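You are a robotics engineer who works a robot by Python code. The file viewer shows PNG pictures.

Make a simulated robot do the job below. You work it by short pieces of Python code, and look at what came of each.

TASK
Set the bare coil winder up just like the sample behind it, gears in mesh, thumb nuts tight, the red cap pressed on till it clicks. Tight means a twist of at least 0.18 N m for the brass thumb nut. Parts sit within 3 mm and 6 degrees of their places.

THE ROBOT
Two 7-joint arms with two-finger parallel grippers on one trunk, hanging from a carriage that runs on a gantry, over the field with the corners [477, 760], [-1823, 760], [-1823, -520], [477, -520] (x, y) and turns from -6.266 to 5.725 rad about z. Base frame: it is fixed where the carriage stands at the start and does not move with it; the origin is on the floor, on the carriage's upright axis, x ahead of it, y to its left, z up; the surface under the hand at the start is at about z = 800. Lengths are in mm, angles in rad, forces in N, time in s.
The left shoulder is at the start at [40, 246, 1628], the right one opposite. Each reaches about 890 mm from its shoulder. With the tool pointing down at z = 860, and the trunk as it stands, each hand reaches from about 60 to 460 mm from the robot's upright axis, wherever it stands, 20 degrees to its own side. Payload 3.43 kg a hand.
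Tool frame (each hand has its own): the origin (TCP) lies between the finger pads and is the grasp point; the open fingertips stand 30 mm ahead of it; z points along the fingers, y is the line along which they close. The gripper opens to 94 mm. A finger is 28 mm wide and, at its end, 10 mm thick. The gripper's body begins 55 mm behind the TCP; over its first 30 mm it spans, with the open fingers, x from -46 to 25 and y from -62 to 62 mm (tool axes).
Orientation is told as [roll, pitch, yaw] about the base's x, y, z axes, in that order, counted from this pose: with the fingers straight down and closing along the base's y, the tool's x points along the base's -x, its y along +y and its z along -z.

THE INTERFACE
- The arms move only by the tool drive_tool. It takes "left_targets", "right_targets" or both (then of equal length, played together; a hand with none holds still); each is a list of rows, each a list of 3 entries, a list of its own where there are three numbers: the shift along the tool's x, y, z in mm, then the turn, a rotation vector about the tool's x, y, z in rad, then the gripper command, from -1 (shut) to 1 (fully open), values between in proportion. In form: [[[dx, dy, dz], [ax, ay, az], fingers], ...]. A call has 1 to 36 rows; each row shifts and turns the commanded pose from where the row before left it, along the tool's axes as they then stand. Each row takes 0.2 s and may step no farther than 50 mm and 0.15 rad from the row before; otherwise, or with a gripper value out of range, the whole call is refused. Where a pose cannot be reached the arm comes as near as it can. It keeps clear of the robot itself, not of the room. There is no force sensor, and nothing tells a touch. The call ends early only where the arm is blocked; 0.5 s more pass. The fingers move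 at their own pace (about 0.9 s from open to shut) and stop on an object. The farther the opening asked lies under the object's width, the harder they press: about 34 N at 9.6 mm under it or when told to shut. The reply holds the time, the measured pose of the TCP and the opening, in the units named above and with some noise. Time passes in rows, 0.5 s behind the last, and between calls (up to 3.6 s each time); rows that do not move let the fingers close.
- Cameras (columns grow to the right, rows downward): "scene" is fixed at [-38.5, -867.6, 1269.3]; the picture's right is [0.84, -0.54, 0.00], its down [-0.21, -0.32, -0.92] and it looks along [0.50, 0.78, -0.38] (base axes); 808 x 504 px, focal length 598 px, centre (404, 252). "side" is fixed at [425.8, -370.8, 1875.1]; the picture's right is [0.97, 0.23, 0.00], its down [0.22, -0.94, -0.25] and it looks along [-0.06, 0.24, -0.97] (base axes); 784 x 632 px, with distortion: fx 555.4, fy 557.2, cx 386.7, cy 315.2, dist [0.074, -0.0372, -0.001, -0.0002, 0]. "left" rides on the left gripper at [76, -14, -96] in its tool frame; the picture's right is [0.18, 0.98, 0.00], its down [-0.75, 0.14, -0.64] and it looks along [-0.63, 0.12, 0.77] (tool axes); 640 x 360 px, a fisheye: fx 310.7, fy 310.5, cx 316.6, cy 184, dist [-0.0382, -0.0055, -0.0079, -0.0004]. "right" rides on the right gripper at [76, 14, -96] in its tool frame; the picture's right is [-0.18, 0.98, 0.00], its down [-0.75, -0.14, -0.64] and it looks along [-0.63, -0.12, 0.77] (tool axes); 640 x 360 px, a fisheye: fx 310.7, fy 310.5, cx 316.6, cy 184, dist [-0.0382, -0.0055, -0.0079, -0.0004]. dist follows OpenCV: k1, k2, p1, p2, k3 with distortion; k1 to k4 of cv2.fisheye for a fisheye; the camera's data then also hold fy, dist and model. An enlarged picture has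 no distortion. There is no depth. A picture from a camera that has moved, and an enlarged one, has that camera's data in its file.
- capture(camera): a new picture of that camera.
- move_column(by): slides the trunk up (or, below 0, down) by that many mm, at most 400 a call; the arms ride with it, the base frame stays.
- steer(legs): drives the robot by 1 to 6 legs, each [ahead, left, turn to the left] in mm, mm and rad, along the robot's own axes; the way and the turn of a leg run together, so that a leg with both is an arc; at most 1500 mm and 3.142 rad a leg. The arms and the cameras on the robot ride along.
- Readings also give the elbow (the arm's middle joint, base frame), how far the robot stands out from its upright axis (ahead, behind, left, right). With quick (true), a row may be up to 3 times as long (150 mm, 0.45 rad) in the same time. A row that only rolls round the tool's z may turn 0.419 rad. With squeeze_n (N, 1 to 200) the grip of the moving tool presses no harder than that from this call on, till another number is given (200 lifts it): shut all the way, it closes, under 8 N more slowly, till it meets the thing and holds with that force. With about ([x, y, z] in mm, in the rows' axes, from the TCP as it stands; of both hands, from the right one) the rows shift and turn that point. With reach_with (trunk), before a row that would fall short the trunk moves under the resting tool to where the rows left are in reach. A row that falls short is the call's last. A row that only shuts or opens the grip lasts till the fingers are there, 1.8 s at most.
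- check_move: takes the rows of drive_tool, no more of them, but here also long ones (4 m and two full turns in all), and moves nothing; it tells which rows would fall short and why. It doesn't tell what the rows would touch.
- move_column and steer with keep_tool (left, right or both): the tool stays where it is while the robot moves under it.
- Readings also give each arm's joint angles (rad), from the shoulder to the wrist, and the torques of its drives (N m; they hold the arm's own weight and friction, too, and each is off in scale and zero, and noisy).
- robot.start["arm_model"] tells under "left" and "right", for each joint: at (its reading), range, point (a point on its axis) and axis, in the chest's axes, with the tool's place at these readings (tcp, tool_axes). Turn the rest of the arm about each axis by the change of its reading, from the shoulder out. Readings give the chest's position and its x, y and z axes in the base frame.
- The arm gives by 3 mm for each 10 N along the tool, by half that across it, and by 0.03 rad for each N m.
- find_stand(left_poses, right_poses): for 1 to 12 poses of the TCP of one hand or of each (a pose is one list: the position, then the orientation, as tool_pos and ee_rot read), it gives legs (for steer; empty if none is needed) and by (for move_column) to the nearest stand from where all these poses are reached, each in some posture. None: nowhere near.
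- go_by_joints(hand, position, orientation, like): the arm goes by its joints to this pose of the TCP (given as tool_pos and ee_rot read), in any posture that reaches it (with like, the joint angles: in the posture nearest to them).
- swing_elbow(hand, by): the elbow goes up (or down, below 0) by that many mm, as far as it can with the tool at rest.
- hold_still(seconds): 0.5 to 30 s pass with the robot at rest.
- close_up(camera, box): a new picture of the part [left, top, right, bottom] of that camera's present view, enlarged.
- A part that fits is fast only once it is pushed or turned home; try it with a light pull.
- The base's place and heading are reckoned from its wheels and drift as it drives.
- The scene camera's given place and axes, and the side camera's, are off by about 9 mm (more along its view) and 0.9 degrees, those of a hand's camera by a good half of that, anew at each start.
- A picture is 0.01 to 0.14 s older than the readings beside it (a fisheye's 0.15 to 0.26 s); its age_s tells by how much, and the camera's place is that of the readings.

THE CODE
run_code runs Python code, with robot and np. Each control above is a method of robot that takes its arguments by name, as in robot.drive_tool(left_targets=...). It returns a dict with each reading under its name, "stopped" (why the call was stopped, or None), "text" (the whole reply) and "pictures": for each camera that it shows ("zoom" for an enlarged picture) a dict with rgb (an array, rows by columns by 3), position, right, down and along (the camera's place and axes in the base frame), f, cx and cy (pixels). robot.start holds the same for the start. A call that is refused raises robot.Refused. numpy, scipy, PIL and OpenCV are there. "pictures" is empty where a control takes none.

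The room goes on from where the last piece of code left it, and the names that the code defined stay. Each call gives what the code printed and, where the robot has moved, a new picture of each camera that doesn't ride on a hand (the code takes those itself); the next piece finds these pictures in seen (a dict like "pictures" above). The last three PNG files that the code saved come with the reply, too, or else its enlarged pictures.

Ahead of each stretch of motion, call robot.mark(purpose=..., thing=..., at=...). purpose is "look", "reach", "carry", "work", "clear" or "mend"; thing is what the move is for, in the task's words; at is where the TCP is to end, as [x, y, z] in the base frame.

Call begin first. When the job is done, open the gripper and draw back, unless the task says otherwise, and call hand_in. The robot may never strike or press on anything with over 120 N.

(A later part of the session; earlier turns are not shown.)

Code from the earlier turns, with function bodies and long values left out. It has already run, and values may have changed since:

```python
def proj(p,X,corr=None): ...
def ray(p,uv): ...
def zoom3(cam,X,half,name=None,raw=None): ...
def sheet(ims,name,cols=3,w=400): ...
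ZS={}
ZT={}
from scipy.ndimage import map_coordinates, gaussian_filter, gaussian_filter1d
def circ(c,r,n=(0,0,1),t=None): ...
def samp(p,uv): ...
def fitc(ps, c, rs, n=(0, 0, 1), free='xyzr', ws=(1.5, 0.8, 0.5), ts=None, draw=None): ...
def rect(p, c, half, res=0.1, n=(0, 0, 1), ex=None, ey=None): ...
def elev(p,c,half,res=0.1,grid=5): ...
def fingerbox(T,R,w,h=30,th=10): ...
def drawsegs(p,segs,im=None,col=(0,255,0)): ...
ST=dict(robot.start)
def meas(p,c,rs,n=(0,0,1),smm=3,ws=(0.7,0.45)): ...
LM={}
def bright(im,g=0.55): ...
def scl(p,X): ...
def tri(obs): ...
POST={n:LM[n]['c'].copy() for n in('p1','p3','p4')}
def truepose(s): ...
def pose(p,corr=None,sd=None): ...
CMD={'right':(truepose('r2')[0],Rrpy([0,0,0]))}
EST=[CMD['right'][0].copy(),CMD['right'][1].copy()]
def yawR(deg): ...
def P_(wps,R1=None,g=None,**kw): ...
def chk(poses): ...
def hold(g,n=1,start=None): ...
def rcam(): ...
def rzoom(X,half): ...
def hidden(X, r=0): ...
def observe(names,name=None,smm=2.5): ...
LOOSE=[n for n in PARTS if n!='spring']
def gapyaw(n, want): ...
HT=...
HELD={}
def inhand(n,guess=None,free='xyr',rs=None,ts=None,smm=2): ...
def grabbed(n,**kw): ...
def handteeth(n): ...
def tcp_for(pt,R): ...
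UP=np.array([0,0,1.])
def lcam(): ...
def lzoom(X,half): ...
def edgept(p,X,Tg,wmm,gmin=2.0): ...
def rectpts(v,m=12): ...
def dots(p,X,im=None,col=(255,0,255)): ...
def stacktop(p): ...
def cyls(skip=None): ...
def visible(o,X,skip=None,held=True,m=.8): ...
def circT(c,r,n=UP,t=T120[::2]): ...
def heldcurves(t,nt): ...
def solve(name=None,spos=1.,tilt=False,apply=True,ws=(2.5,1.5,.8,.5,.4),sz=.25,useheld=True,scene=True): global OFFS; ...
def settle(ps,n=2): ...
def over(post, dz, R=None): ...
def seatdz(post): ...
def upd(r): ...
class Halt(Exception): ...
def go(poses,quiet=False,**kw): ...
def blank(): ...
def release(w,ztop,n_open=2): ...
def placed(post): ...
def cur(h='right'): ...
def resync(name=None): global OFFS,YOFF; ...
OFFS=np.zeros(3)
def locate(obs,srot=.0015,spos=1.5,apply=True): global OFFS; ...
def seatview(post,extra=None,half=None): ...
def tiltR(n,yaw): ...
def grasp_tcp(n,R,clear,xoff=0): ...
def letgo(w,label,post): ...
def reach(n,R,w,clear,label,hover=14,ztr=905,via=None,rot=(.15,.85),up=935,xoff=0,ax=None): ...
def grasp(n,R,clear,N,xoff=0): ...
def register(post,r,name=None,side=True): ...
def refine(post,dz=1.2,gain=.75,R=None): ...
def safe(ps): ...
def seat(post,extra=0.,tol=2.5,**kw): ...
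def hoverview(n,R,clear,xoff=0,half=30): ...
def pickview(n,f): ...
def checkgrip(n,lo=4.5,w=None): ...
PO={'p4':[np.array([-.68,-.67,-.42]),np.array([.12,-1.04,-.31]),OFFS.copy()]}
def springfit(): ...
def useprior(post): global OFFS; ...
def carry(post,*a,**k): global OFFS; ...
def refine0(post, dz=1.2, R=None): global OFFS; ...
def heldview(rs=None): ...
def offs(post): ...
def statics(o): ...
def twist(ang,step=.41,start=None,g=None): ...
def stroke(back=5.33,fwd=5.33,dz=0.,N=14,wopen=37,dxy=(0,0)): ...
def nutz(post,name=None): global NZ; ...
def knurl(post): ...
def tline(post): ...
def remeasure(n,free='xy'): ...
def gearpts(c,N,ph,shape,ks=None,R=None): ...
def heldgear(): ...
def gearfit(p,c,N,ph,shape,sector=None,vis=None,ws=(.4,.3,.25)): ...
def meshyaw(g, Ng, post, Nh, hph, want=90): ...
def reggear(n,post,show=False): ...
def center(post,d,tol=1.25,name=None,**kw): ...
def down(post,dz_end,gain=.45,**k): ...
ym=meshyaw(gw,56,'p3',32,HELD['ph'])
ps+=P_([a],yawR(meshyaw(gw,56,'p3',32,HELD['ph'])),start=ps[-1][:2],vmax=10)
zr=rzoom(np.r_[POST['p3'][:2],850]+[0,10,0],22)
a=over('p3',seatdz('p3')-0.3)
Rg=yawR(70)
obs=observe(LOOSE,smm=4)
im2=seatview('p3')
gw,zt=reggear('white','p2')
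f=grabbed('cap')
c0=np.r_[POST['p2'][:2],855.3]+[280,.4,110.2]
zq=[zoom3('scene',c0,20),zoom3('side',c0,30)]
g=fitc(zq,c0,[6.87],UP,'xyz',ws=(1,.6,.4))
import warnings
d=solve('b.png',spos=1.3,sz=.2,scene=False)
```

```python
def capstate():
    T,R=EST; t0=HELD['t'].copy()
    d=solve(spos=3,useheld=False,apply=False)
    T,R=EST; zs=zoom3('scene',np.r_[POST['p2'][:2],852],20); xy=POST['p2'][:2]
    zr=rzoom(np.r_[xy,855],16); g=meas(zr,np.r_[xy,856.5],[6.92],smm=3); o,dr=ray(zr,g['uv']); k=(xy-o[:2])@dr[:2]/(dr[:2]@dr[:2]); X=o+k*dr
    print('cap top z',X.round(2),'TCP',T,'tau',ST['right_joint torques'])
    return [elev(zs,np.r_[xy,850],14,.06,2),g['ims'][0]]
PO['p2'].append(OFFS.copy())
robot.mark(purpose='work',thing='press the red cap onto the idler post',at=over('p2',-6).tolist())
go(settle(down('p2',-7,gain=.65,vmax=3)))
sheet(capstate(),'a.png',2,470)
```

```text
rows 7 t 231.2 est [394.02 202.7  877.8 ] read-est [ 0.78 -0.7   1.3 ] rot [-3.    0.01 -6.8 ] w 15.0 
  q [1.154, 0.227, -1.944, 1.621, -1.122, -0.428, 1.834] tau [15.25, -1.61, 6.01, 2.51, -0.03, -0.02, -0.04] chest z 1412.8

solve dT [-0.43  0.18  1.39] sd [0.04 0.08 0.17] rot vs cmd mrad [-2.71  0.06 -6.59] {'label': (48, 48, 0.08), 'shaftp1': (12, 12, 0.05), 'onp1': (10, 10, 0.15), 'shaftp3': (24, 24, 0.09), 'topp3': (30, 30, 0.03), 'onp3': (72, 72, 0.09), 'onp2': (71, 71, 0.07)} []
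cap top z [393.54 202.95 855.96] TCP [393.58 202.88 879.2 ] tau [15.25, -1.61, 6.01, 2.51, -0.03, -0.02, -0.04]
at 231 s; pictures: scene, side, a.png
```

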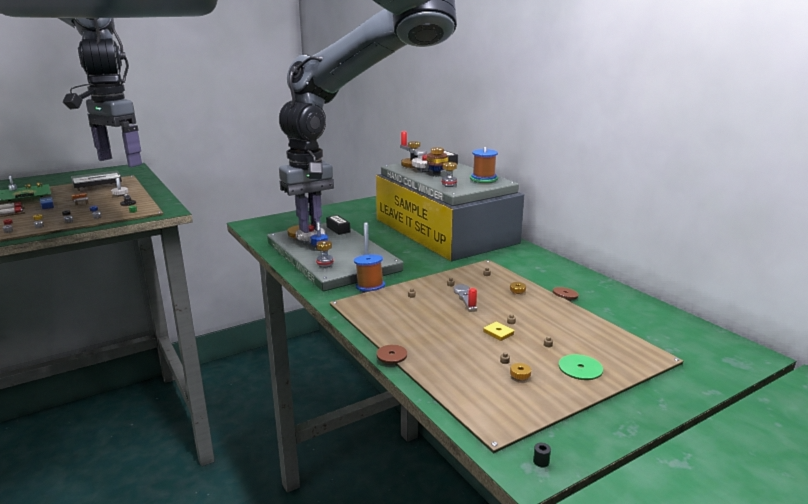

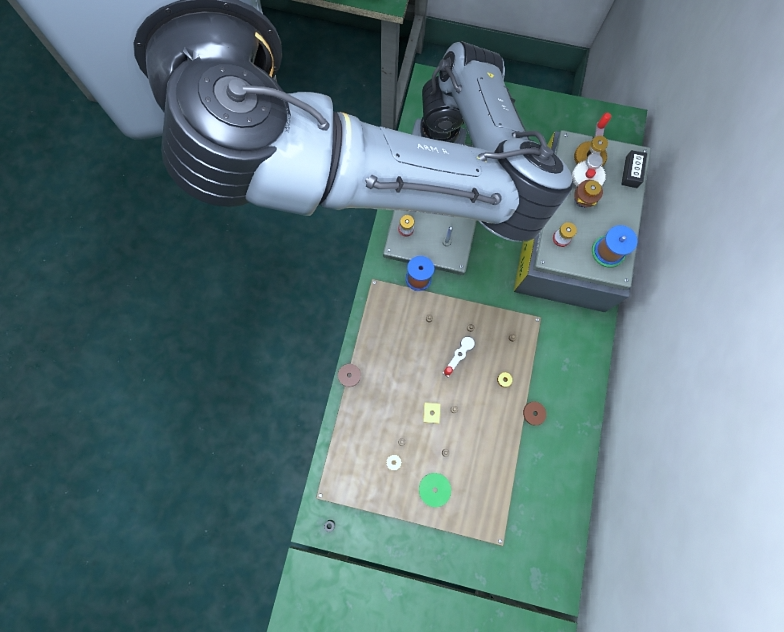

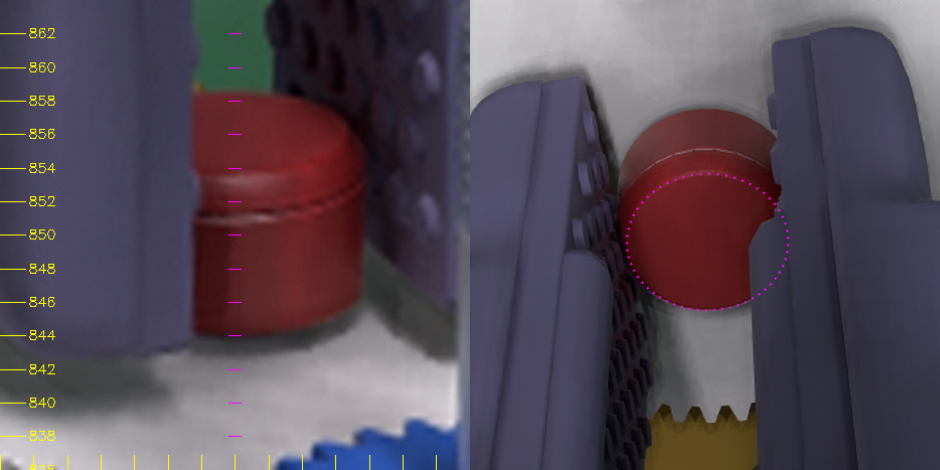

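```python
X=CMD['right'][0]+OFFS
go(settle(P_([X+[0,0,-5]],nmin=4)))
sheet(capstate(),'a.png',2,470)
```

```text
rows 6 t 232.5 est [394.02 202.7  872.8 ] read-est [0.08 1.5  3.9 ] rot [-1.   0.  -4.8] w 14.9 
  q [1.152, 0.227, -1.944, 1.618, -1.119, -0.429, 1.829] tau [12.31, -0.69, 3.53, 0.88, 0.33, -0.02, -0.08] chest z 1412.8

solve dT [ 1.46  3.41 -3.58] sd [0.05 0.11 0.18] rot vs cmd mrad [-0.96  0.13 -4.99] {'label': (36, 48, 0.04), 'shaftp1': (11, 11, 0.01), 'onp1': (3, 9, 0.23), 'shaftp3': (24, 24, 0.11), 'topp3': (30, 30, 0.19), 'onp3': (61, 71, 0.25), 'onp2': (46, 70, 0.25)} []
cap top z [394.79 202.73 851.54] TCP [395.45 206.09 869.26] tau [12.31, -0.69, 3.53, 0.88, 0.33, -0.02, -0.08]
at 233 s; pictures: scene, side, a.png
```

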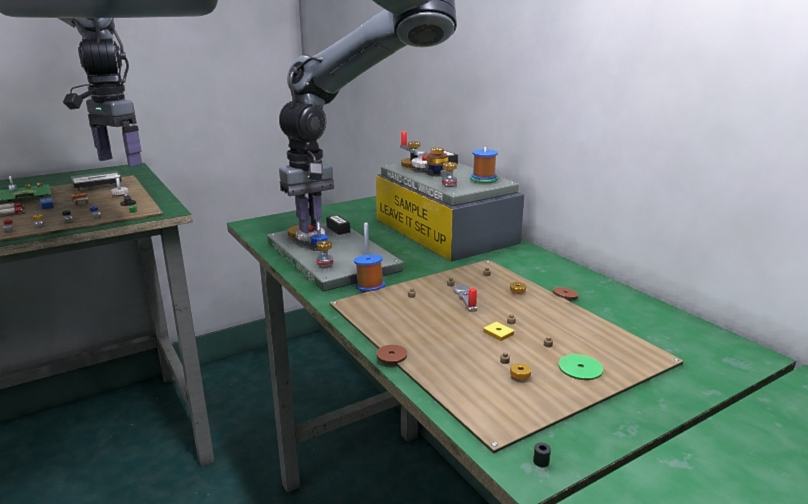

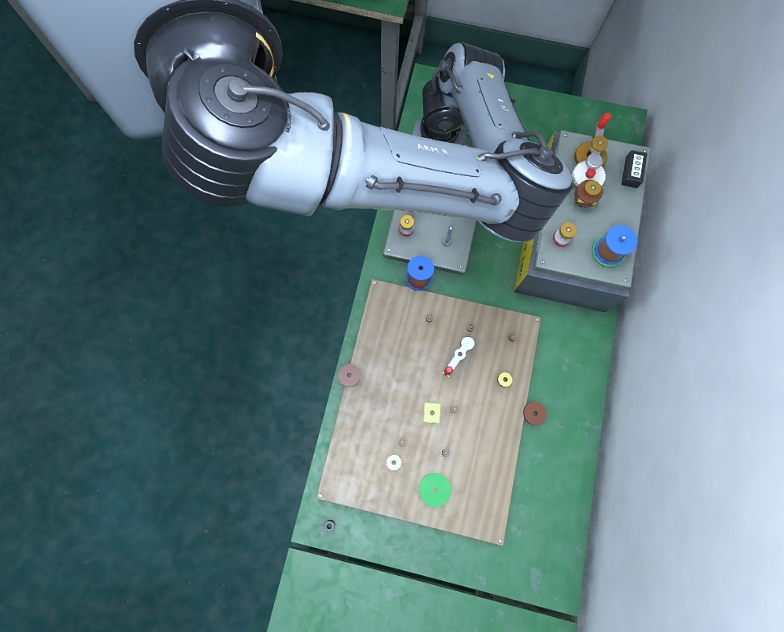

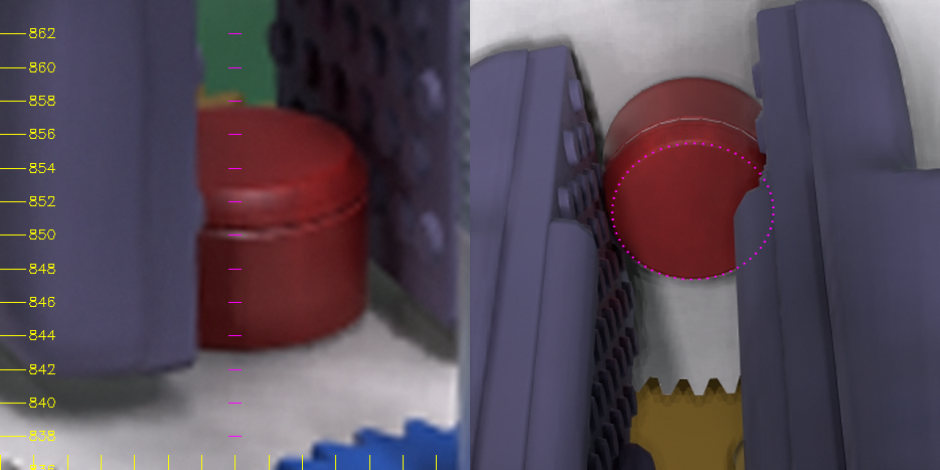

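```python
def capview():
    xy=POST['p2'][:2]; zs=zoom3('scene',np.r_[xy,852],20); print('read',ST['right_tool_pos'],'tau',ST['right_joint torques']); return elev(zs,np.r_[xy,850],14,.06,2)
X=CMD['right'][0]+OFFS
go(P_([X+[0,0,-3]],nmin=2)); a=capview()
go(settle(P_([[X[0],X[1],880.8]],nmin=4),1)); b=capview()
sheet([a,b],'a.png',2,470)
```

```text
rows 2 t 233.2 est [394.02 202.7  869.8 ] read-est [0.98 0.3  8.  ] rot [-1.   0.  -4.8] w 15.0 
  q [1.15, 0.227, -1.944, 1.616, -1.117, -0.428, 1.826] tau [10.74, -0.78, 2.4, -0.32, 0.62, -0.37, -0.1] chest z 1412.8
read [395.0, 203.0, 877.8] tau [10.74, -0.78, 2.4, -0.32, 0.62, -0.37, -0.1]
rows 5 t 234.3 est [394.02 202.7  880.8 ] read-est [-0.92  1.1   1.7 ] rot [-1.  -1.  -6.8] w 14.9 
  q [1.168, 0.225, -1.957, 1.63, -1.115, -0.421, 1.845] tau [16.51, -1.72, 6.98, 3.1, -0.3, 0.29, -0.04] chest z 1412.6
read [393.1, 203.8, 882.5] tau [16.51, -1.72, 6.98, 3.1, -0.3, 0.29, -0.04]
at 234 s; pictures: scene, side, a.png
```

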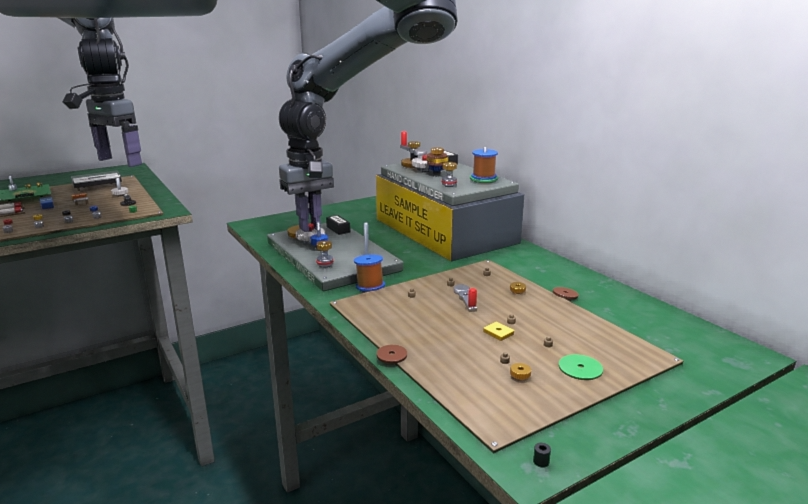

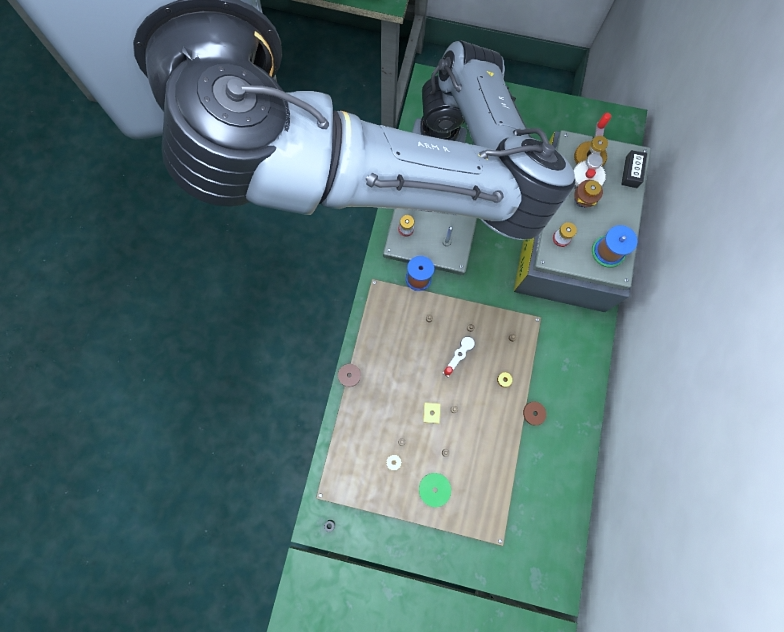

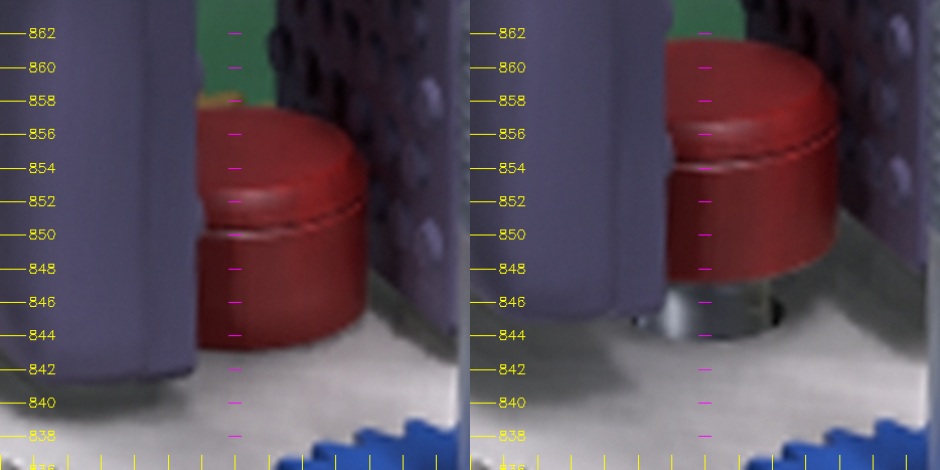

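```python
robot.mark(purpose='mend',thing='red cap: lift clear and press home again',at=[394,202.7,878])
X=CMD['right'][0]+OFFS
go(settle(P_([X+[0,0,5.5]],nmin=2)))
d=solve(spos=2,sz=.5,scene=False); a=capview()
ps=down('p2',-5,gain=.5,vmax=3); z_seat=over('p2',-5.8)[2]; print(z_seat)
xy=(ps[-1][0]+OFFS)[:2]; ps+=P_([np.r_[xy,z_seat-9.5]],start=ps[-1][:2],vmax=2.5)
robot.mark(purpose='work',thing='press the red cap home',at=[xy[0],xy[1],z_seat])
go(settle(ps,1)); b=capview()
sheet([a,b],'a.png',2,470)
```

```text
rows 4 t 235.2 est [394.02 202.7  886.3 ] read-est [ 0.58 -0.9   0.1 ] rot [-3.   -0.99 -6.79] w 14.9 
  q [1.173, 0.23, -1.951, 1.646, -1.127, -0.419, 1.855] tau [16.84, -1.75, 7.15, 2.94, -0.06, 0.1, -0.13] chest z 1412.6
   right r [6.95] med 0.028 70;
solve dT [-1.33 -0.97 -0.12] sd [0.05 0.08 0.17] rot vs cmd mrad [-2.82 -0.73 -6.5 ] {'label': (48, 48, 0.09), 'shaftp1': (12, 12, 0.04), 'onp1': (10, 10, 0.17), 'shaftp3': (24, 24, 0.09), 'topp3': (30, 30, 0.02), 'onp3': (73, 73, 0.09), 'onp2': (76, 76, 0.07)} [ 0.01 -0.01]
  in hand [-0.82 -0.2  23.49] bottom - tip of p2 [-0.9  -0.44  1.49]
read [394.6, 201.8, 886.4] tau [16.84, -1.75, 7.15, 2.94, -0.06, 0.1, -0.13]
878.895462277382
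rows 13 t 237.9 est [393.14 201.95 869.4 ] read-est [1.26 1.15 8.5 ] rot [-3.    0.01 -4.8 ] w 14.9 
  q [1.157, 0.222, -1.957, 1.613, -1.108, -0.421, 1.831] tau [11.89, -0.09, 2.97, 0.31, 0.4, -0.31, -0.04] chest z 1412.7
read [394.4, 203.1, 877.9] tau [11.89, -0.09, 2.97, 0.31, 0.4, -0.31, -0.04]
at 238 s; pictures: scene, side, a.png
```

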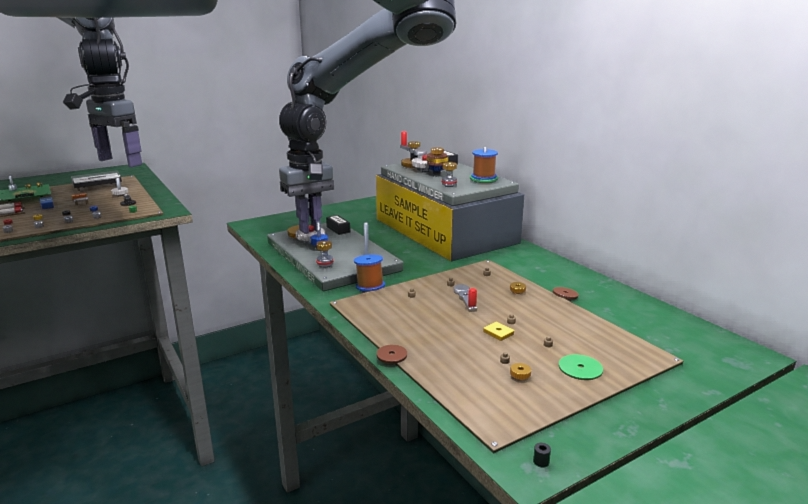

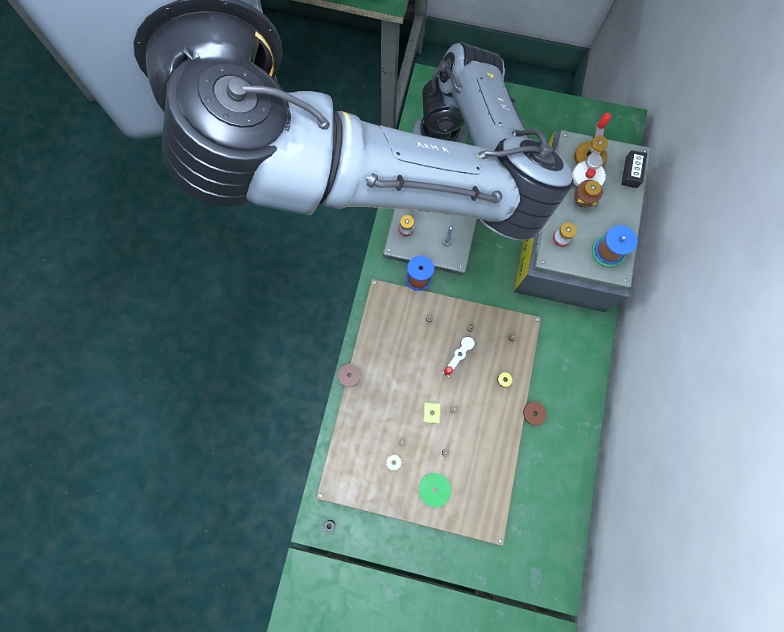

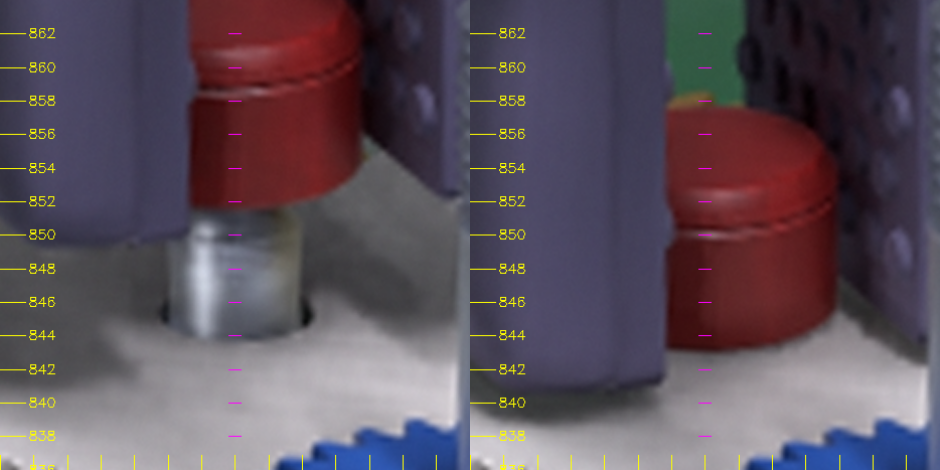

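```python
def nearedge_profile(c,label):
    # heights of horizontal edges along the cap's near side, corrected for the view's slope
    zs=zoom3('scene',c,18); o,_=pose(zs); d=(o-c)[:2]; a0=np.arctan2(d[1],d[0]); out=[]
    for da in(-5,5,15,25):
        a=a0+np.radians(da); zz=np.arange(c[2]-9,c[2]+4,.05); X=np.c_[np.tile(c[:2]+8*np.array([np.cos(a),np.sin(a)]),(len(zz),1)),zz]; out.append(samp(zs,proj(zs,X)))
    v=np.mean(out,0); g=np.linalg.norm(gaussian_filter1d(v,3,axis=0,order=1),axis=1)
    pk=[i for i in range(2,len(g)-2) if g[i]==g[max(0,i-6):i+7].max() and g[i]>.6]; print(label,[(round(zz[i]-c[2]+852,2),round(g[i],1)) for i in pk]); return elev(zs,c,14,.06,2)
a=nearedge_profile(np.r_[POST['p2'][:2],852],'mine'); b=nearedge_profile(np.r_[POST['p2'][:2],852]+[280,.4,110.2],'sample')
# the sample's white gear top, for reference
c0=np.r_[POST['p2'][:2],845.5]+[280,.4,110.2]; zq=zoom3('scene',c0,32); zm=zoom3('scene',c0-[280,.4,110.2],32)
t=np.radians(np.arange(170,260,2))
sheet([a,b,dots(zq,circ(c0,28.6,t=t)),dots(zm,circ(c0-[280,.4,110.2],28.6,t=t))],'a.png',2,520)
```

```text
mine [(np.float64(844.05), np.float32(1.5)), (np.float64(845.9), np.float32(9.6)), (np.float64(847.35), np.float32(0.7)), (np.float64(852.55), np.float32(4.8)), (np.float64(853.1), np.float32(5.4)), (np.float64(854.75), np.float32(2.3)), (np.float64(855.55), np.float32(3.7))]
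sample [(np.float64(846.05), np.float32(13.3)), (np.float64(848.2), np.float32(2.3)), (np.float64(852.65), np.float32(7.6)), (np.float64(853.2), np.float32(7.2)), (np.float64(853.7), np.float32(3.4)), (np.float64(854.65), np.float32(3.6)), (np.float64(855.35), np.float32(3.3))]
at 238 s; pictures: a.png
```

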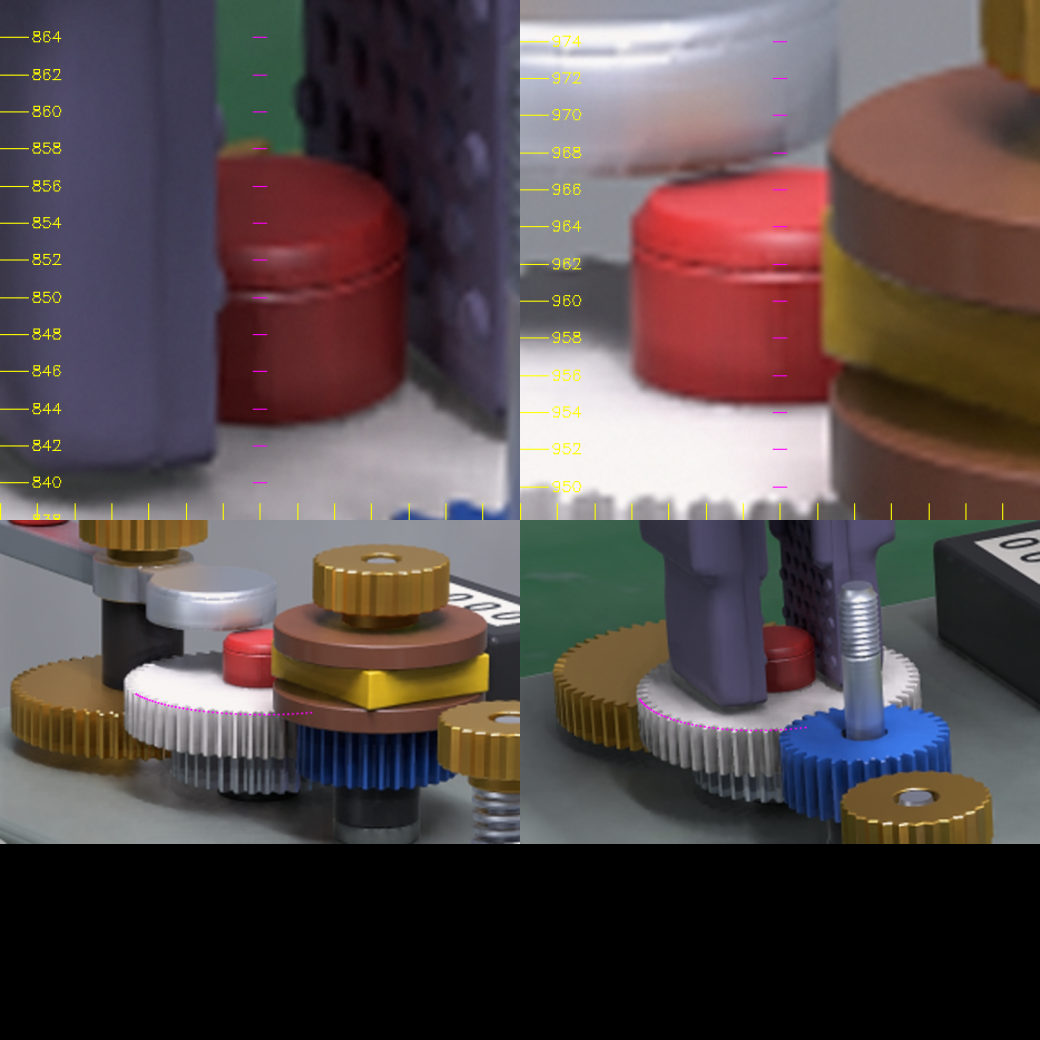

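```python
X=CMD['right'][0]+OFFS
robot.mark(purpose='work',thing='light pull on the red cap',at=[X[0],X[1],881])
go(P_([[X[0],X[1],876.0]],nmin=2))
go(hold(0,3),squeeze_n=3); a=nearedge_profile(np.r_[POST['p2'][:2],852],'eased'); capview()
go(settle(P_([[X[0],X[1],881.0]],nmin=4),1)); b=nearedge_profile(np.r_[POST['p2'][:2],852],'pulled'); capview()
sheet([a,b],'a.png',2,470)
```

```text
rows 2 t 238.6 est [393.14 201.95 876.  ] read-est [1.26 1.15 1.8 ] rot [-1.  -1.  -6.8] w 14.9 
  q [1.157, 0.223, -1.955, 1.616, -1.108, -0.424, 1.831] tau [14.97, -0.93, 6.02, 3.53, -0.36, 0.26, -0.07] chest z 1412.4
rows 3 t 239.3 est [393.14 201.95 876.  ] read-est [1.26 1.05 1.8 ] rot [-0.02 -5.   -6.8 ] w 15.3 
  q [1.155, 0.225, -1.957, 1.618, -1.107, -0.428, 1.831] tau [14.82, -1.05, 5.44, 3.64, -0.45, 0.3, -0.06] chest z 1412.6
eased [(np.float64(843.4), np.float32(1.6)), (np.float64(844.05), np.float32(1.3)), (np.float64(845.9), np.float32(8.7)), (np.float64(847.5), np.float32(0.7)), (np.float64(852.55), np.float32(4.5)), (np.float64(853.1), np.float32(5.4)), (np.float64(854.85), np.float32(2.6)), (np.float64(855.55), np.float32(3.9))]
read [394.4, 203.0, 877.8] tau [14.82, -1.05, 5.44, 3.64, -0.45, 0.3, -0.06]
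rows 5 t 240.7 est [393.14 201.95 881.  ] read-est [ 1.76  0.25 -1.5 ] rot [-0.02 -5.   -6.8 ] w 15.5 
  q [1.159, 0.23, -1.953, 1.628, -1.112, -0.429, 1.838] tau [17.63, -1.98, 7.88, 3.96, -0.43, 0.45, -0.12] chest z 1412.6
pulled [(np.float64(843.45), np.float32(1.5)), (np.float64(844.05), np.float32(1.7)), (np.float64(845.9), np.float32(8.6)), (np.float64(847.35), np.float32(0.8)), (np.float64(852.6), np.float32(5.0)), (np.float64(853.1), np.float32(5.8)), (np.float64(854.85), np.float32(2.4)), (np.float64(855.6), np.float32(3.6))]
read [394.9, 202.2, 879.5] tau [17.63, -1.98, 7.88, 3.96, -0.43, 0.45, -0.12]
at 241 s; pictures: scene, side, a.png
```

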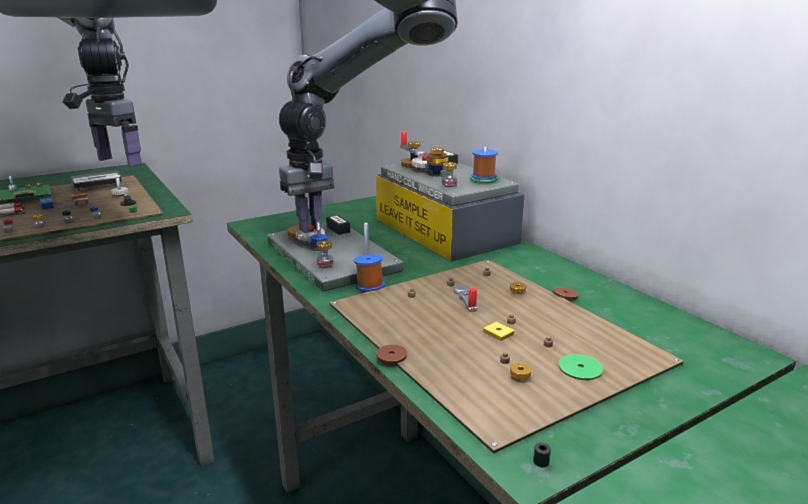

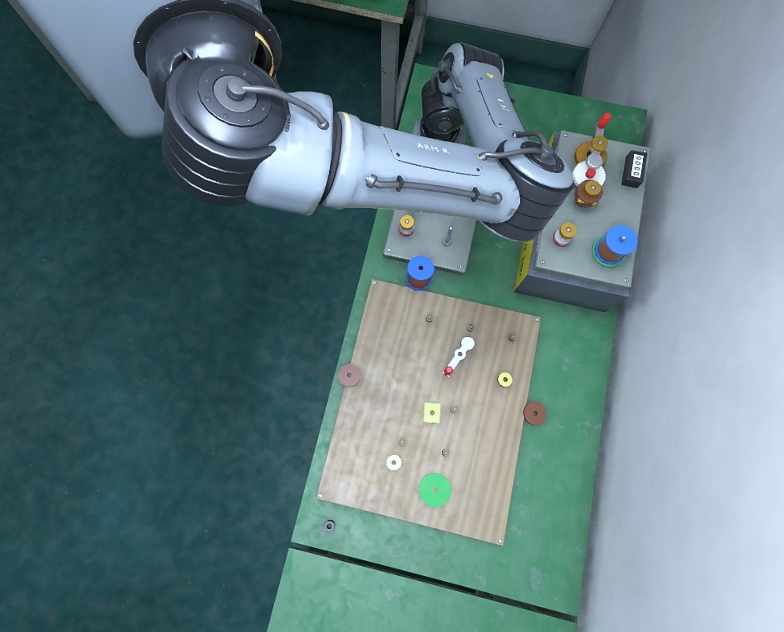

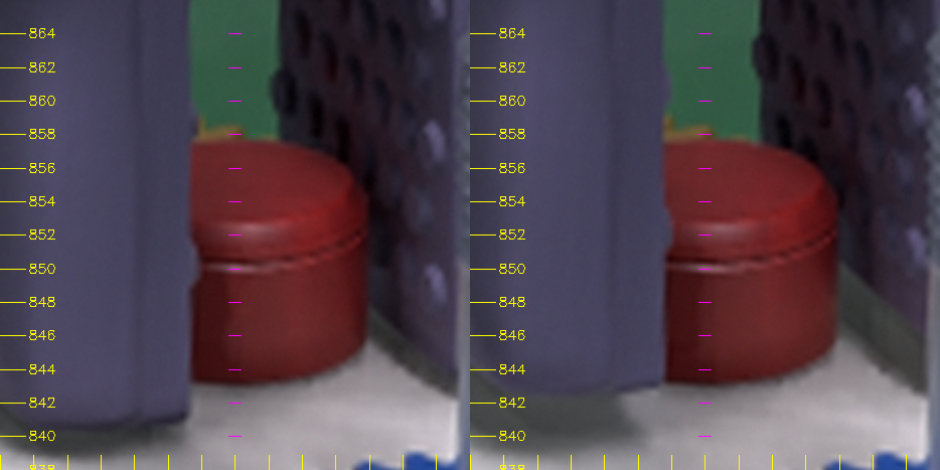

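```python
def letgo(w,label,post):
    robot.mark(purpose='clear',thing=label,at=[EST[0][0],EST[0][1],925]); go(hold(w,1),quiet=True,squeeze_n=14); placed(post)
letgo(26,'red cap','p2')
Rg=yawR(80)
go(safe(reach('spL',Rg,32,8,'long spacer',up=950,ztr=915,hover=17)))
obs=observe(LOOSE,smm=4); v=locate(obs,spos=2)
im2=hoverview('spL',Rg,0); a=nearedge_profile(np.r_[POST['p2'][:2],852],'cap')
if len(obs)<1: raise Halt()
grasp('spL',Rg,8,12); checkgrip('spL')
f=grabbed('spL')
sheet([a,im2]+pickview('spL',f),'a.png',4,420)
```

```text
rows 25 t 246.5 est [ 361.86 -499.25  854.57] read-est [0.34 0.45 0.43] rot [-3.65 -3.42  1.74] w 31.5 
  q [0.737, 1.642, -2.37, 1.525, 0.063, 0.094, 0.585] tau [-2.23, 14.6, -0.97, -1.64, -0.21, -0.07, -0.12] chest z 1413.2
locate: dT [0.23 0.23 0.17] dR(read) [ 0. -0.  0.] vs cmd [-3.64 -3.43  1.74] sd [0.36 0.96 1.73] {'spL': 0.0}
  true [ 362.08 -499.03  854.75] OFFS [ 0.31 -1.01  1.67]
cap [(np.float64(845.55), np.float32(18.0)), (np.float64(847.35), np.float32(1.2)), (np.float64(852.6), np.float32(6.9)), (np.float64(853.1), np.float32(7.3)), (np.float64(854.9), np.float32(2.8)), (np.float64(855.55), np.float32(3.5))]
rows 5 t 249.0 est [ 361.86 -499.25  837.57] read-est [ 0.34  2.15 -0.47] rot [-3.3  -1.45  1.74] w 16.3 
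  q [0.707, 1.566, -2.402, 1.471, 0.126, 0.091, 0.644] tau [-2.0, 14.71, -1.8, -1.9, -0.13, 0.03, -0.1] chest z 1413.2
locate: dT [0. 0. 0.] dR(read) [0. 0. 0.] vs cmd [-3.3  -1.45  1.74] sd [0.4 0.4 0.4] {}
  true [ 361.86 -499.25  837.57] OFFS [ 0.31 -1.01  1.67]
in hand spL [ 0.45  0.13 18.  ] r [8.76 4.63] n [ 0. -0. -1.] med 0.056 211
at 249 s; pictures: scene, side, a.png
```

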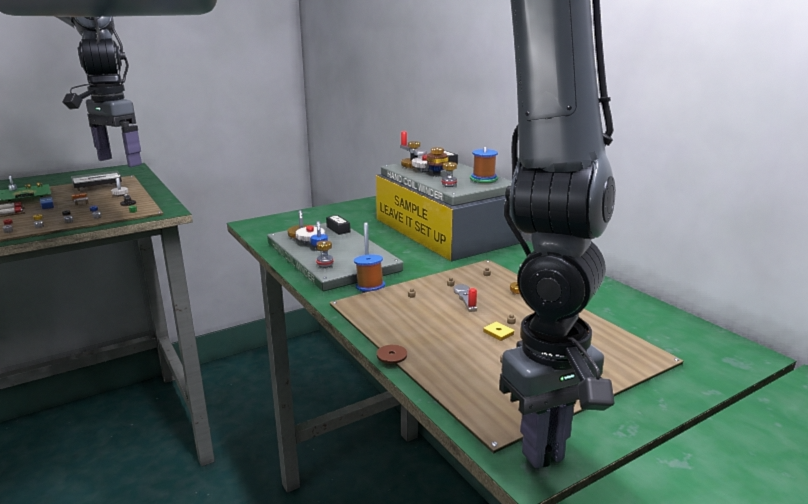

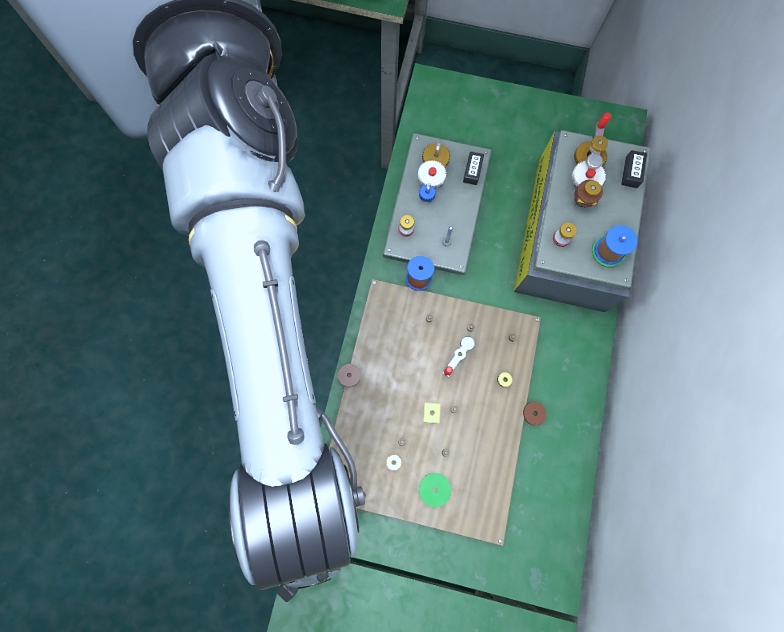

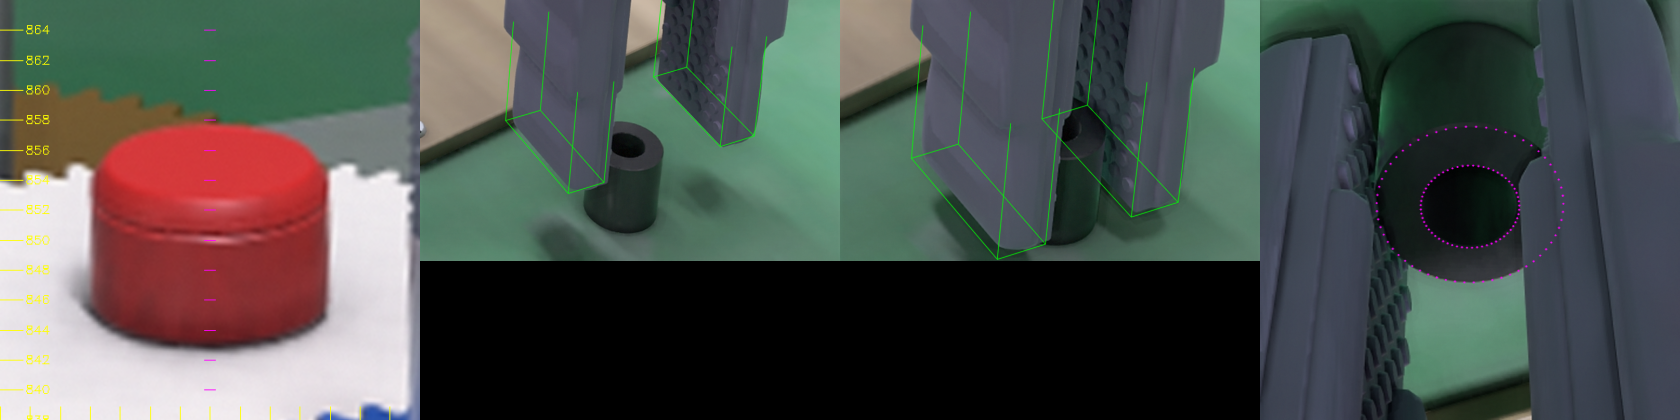

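```python
HT['cap']=9.8; register('p2',6.9)
PO['p1']=[np.mean(PO['p2'],0)]; print(PO)
go(safe(carry('p1',yawR(90),'long spacer to the crank post',ztr=955,lift=930,gap=7)))
d=solve(spos=2,sz=.5)
go(refine0('p1',1.2)); d=solve('b.png',spos=1.3,sz=.2)
sheet(heldview(),'a.png',2,450)
```

```text
register cap [ 0.09  0.19 -0.21] [7.11] 0.072 240
{'p4': [array([ 0.7, -0.7, -0.5]), array([ 1.6 , -1.84,  0.58])], 'p2': [array([ 0.51, -1.37, -0.16]), array([ 0.37, -0.01,  0.3 ]), array([ 1.41, -0.27,  1.62])], 'p3': [array([-0.5 , -1.01, -0.11]), array([ 1.16, -1.02,  0.25])], 'p1': [array([ 0.76, -0.55,  0.59])]}
rows 27 t 254.5 est [393.91 249.39 921.49] read-est [ 2.09  1.41 -0.19] rot [-4.   -0.99 -5.79] w 16.3 
  q [1.25, 0.117, -1.918, 1.581, -1.192, -0.323, 1.92] tau [17.44, -1.58, 7.44, 2.75, -0.05, -0.01, -0.09] chest z 1413.4
   right r [8.94 4.53] med 0.032 183;   scene r [9.4 4.4] med 0.034 116;
solve dT [ 0.09 -0.1   0.72] sd [0.09 0.11 0.18] rot vs cmd mrad [-4.18 -1.62 -6.53] {'label': (46, 48, 0.09), 'shaftp1': (24, 24, 0.19), 'onp1': (61, 61, 0.08), 'onp2': (60, 60, 0.18), 'on_white': (100, 100, 0.08)} [ 0.1   0.02  0.1  -0.02]
  in hand [ 0.26  0.14 18.53] bottom - tip of p1 [ 0.13 -0.08  7.19]
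rows 5 t 255.6 est [393.86 249.37 916.22] read-est [0.74 1.03 0.28] rot [-4.   -0.99 -5.79] w 16.3 
  q [1.239, 0.113, -1.923, 1.566, -1.182, -0.328, 1.908] tau [17.76, -1.78, 7.63, 2.6, -0.18, 0.05, -0.05] chest z 1413.4
   right r [8.99 4.54] med 0.035 182;   scene r [9.2  4.19] med 0.036 114;
solve dT [ 0.06  0.2  -0.1 ] sd [0.08 0.1  0.15] rot vs cmd mrad [-3.66 -0.05 -6.58] {'label': (48, 48, 0.09), 'shaftp1': (22, 22, 0.12), 'onp1': (59, 59, 0.09), 'onp2': (60, 60, 0.19), 'on_white': (101, 101, 0.09)} [-0.04 -0.01 -0.06  0.01]
  in hand [ 0.36  0.   18.48] bottom - tip of p1 [0.14 0.12 1.15]
at 256 s; pictures: scene, side, b.png, a.png
```

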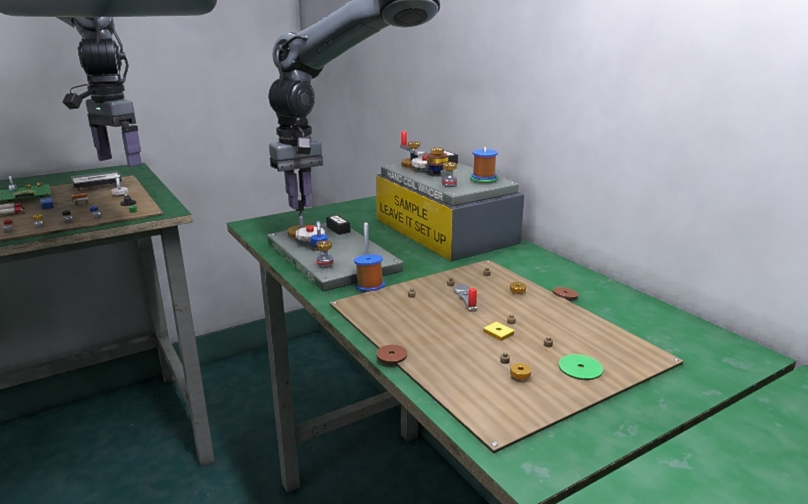

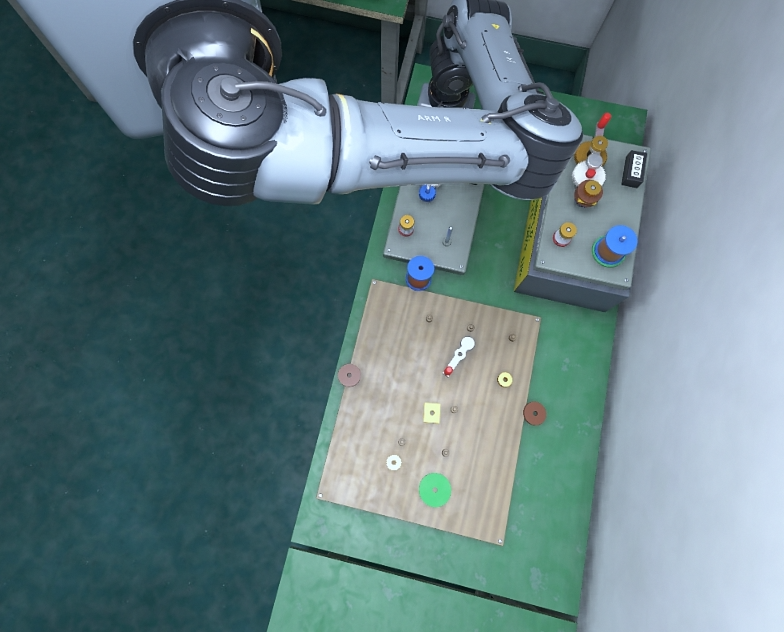

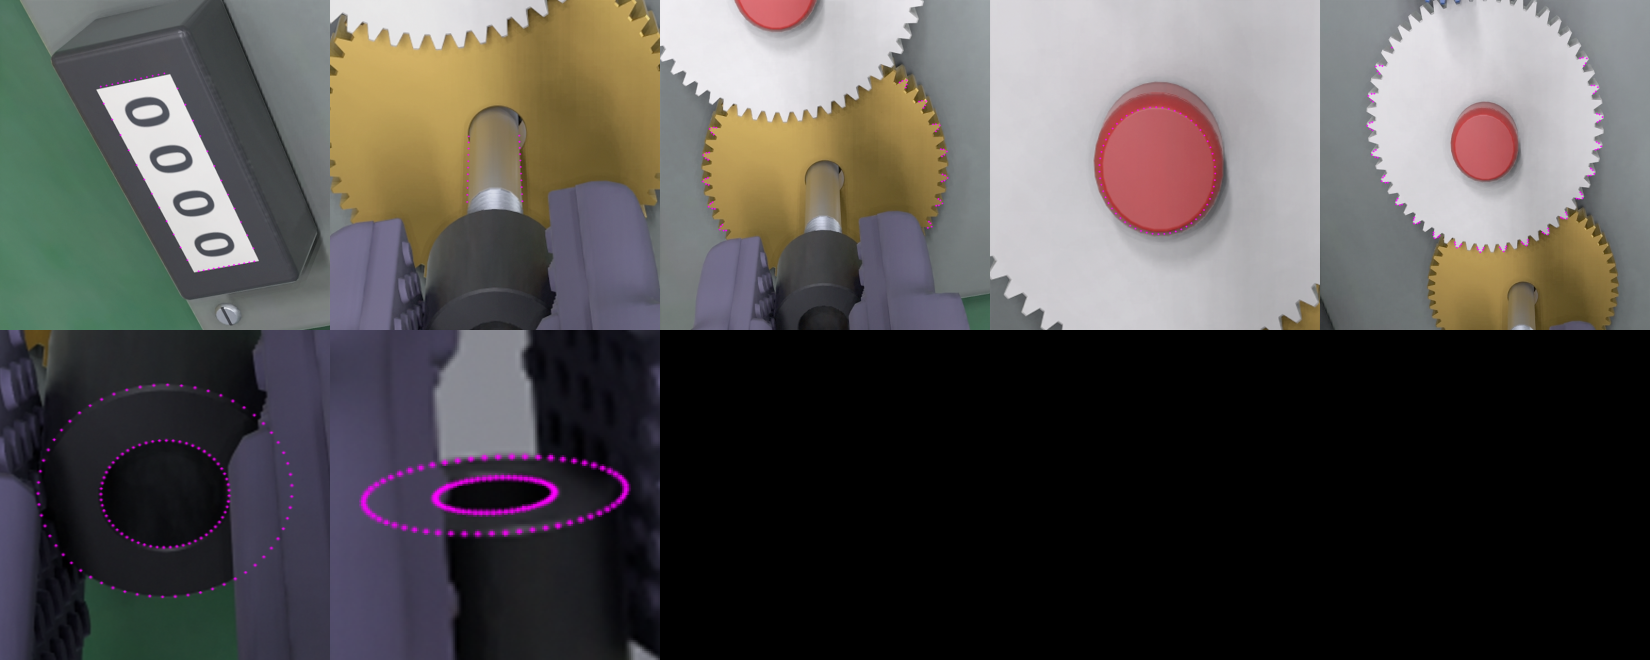

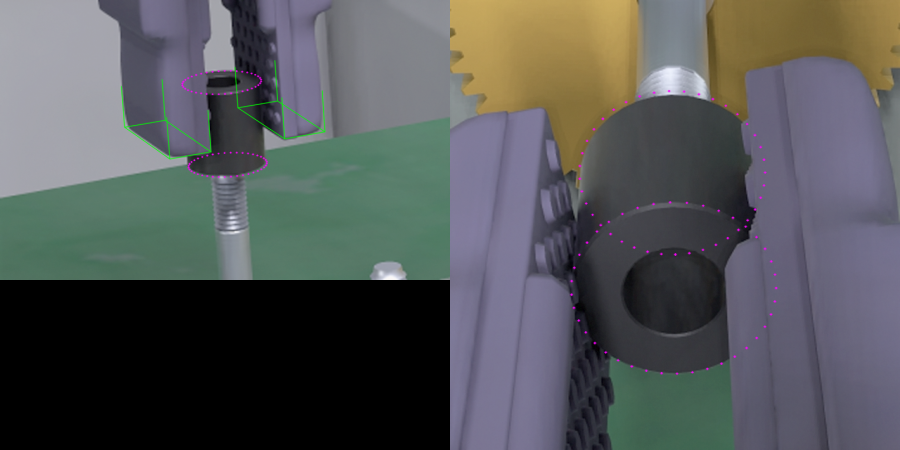

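```python
PO['p1']=[OFFS.copy()]
cc=LM['crank']['c']
gcw=fitc([ZT['crank'],ZS['crank']],cc+[10.3,24.8,0],[13],UP,'xyzr',ws=(1.2,.7,.5)); print('weight',gcw['c']-cc,gcw['r'])
h0=tri([(ZT['crank'],proj(ZT['crank'],cc+[-14.2,-34.4,0])),(ZS['crank'],np.array([306*808/520,(771-648)*808/520]))])
gh=fitc([ZT['crank'],ZS['crank']],h0,[4.6],UP,'xyzr',ws=(1.2,.7,.5)); print('handle top',gh['c']-cc,np.linalg.norm((gh['c']-cc)[:2]),gh['r'])
ac=np.degrees(np.arctan2(*(gcw['c']-gh['c'])[[1,0]])); print('heading of weight',ac)
im1=seat('p1',0.0)
letgo(28,'long spacer','p1')
Rg=yawR(ac)
go(safe(reach('crank',Rg,38,1.0,'crank',up=950,ztr=925,hover=16)))
obs=observe(LOOSE,smm=4); v=locate(obs,spos=2)
zs=zoom3('scene',cc+[0,0,18],40)
sheet([seatview('p1'),drawsegs(zs,fingerbox(*EST,ST['right_grip_width']+1.8,h=26),bright(zs['rgb'],.7)),gh['ims'][1]],'a.png',3,560)
```

```text
weight [10.19 24.43  0.62] [12.72]
handle top [-16.75 -39.86  30.48] 43.23683813594463 [4.45]
heading of weight 67.25972536099835
rows 8 t 257.3 est [393.85 249.51 873.98] read-est [ 1.25  0.49 -0.28] rot [-4.   -0.99 -5.79] w 16.2 
  q [1.168, 0.089, -1.963, 1.45, -1.101, -0.347, 1.819] tau [17.36, -2.19, 7.02, 2.77, -0.11, -0.13, -0.08] chest z 1413.5
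rows 19 t 262.0 est [ 527.24 -142.53  852.61] read-est [-0.74 -0.67  1.29] rot [ 2.38 -2.08  4.09] w 38.3 
  q [1.15, 1.168, -2.093, 1.777, -0.688, -0.321, 1.351] tau [11.03, 5.26, 4.98, 2.4, -0.15, -0.02, -0.05] chest z 1413.2
locate: dT [-1.47 -0.89  0.8 ] dR(read) [-0.43 -0.19 -0.63] vs cmd [ 1.96 -2.27  3.47] sd [0.06 0.05 0.07] {'crank': 0.04, 'nutC': 0.04, 'brownB': 0.05, 'spool': 0.02}
  true [ 525.77 -143.43  853.4 ] OFFS [-0.63 -1.26  1.47]
at 262 s; pictures: scene, side, a.png
```

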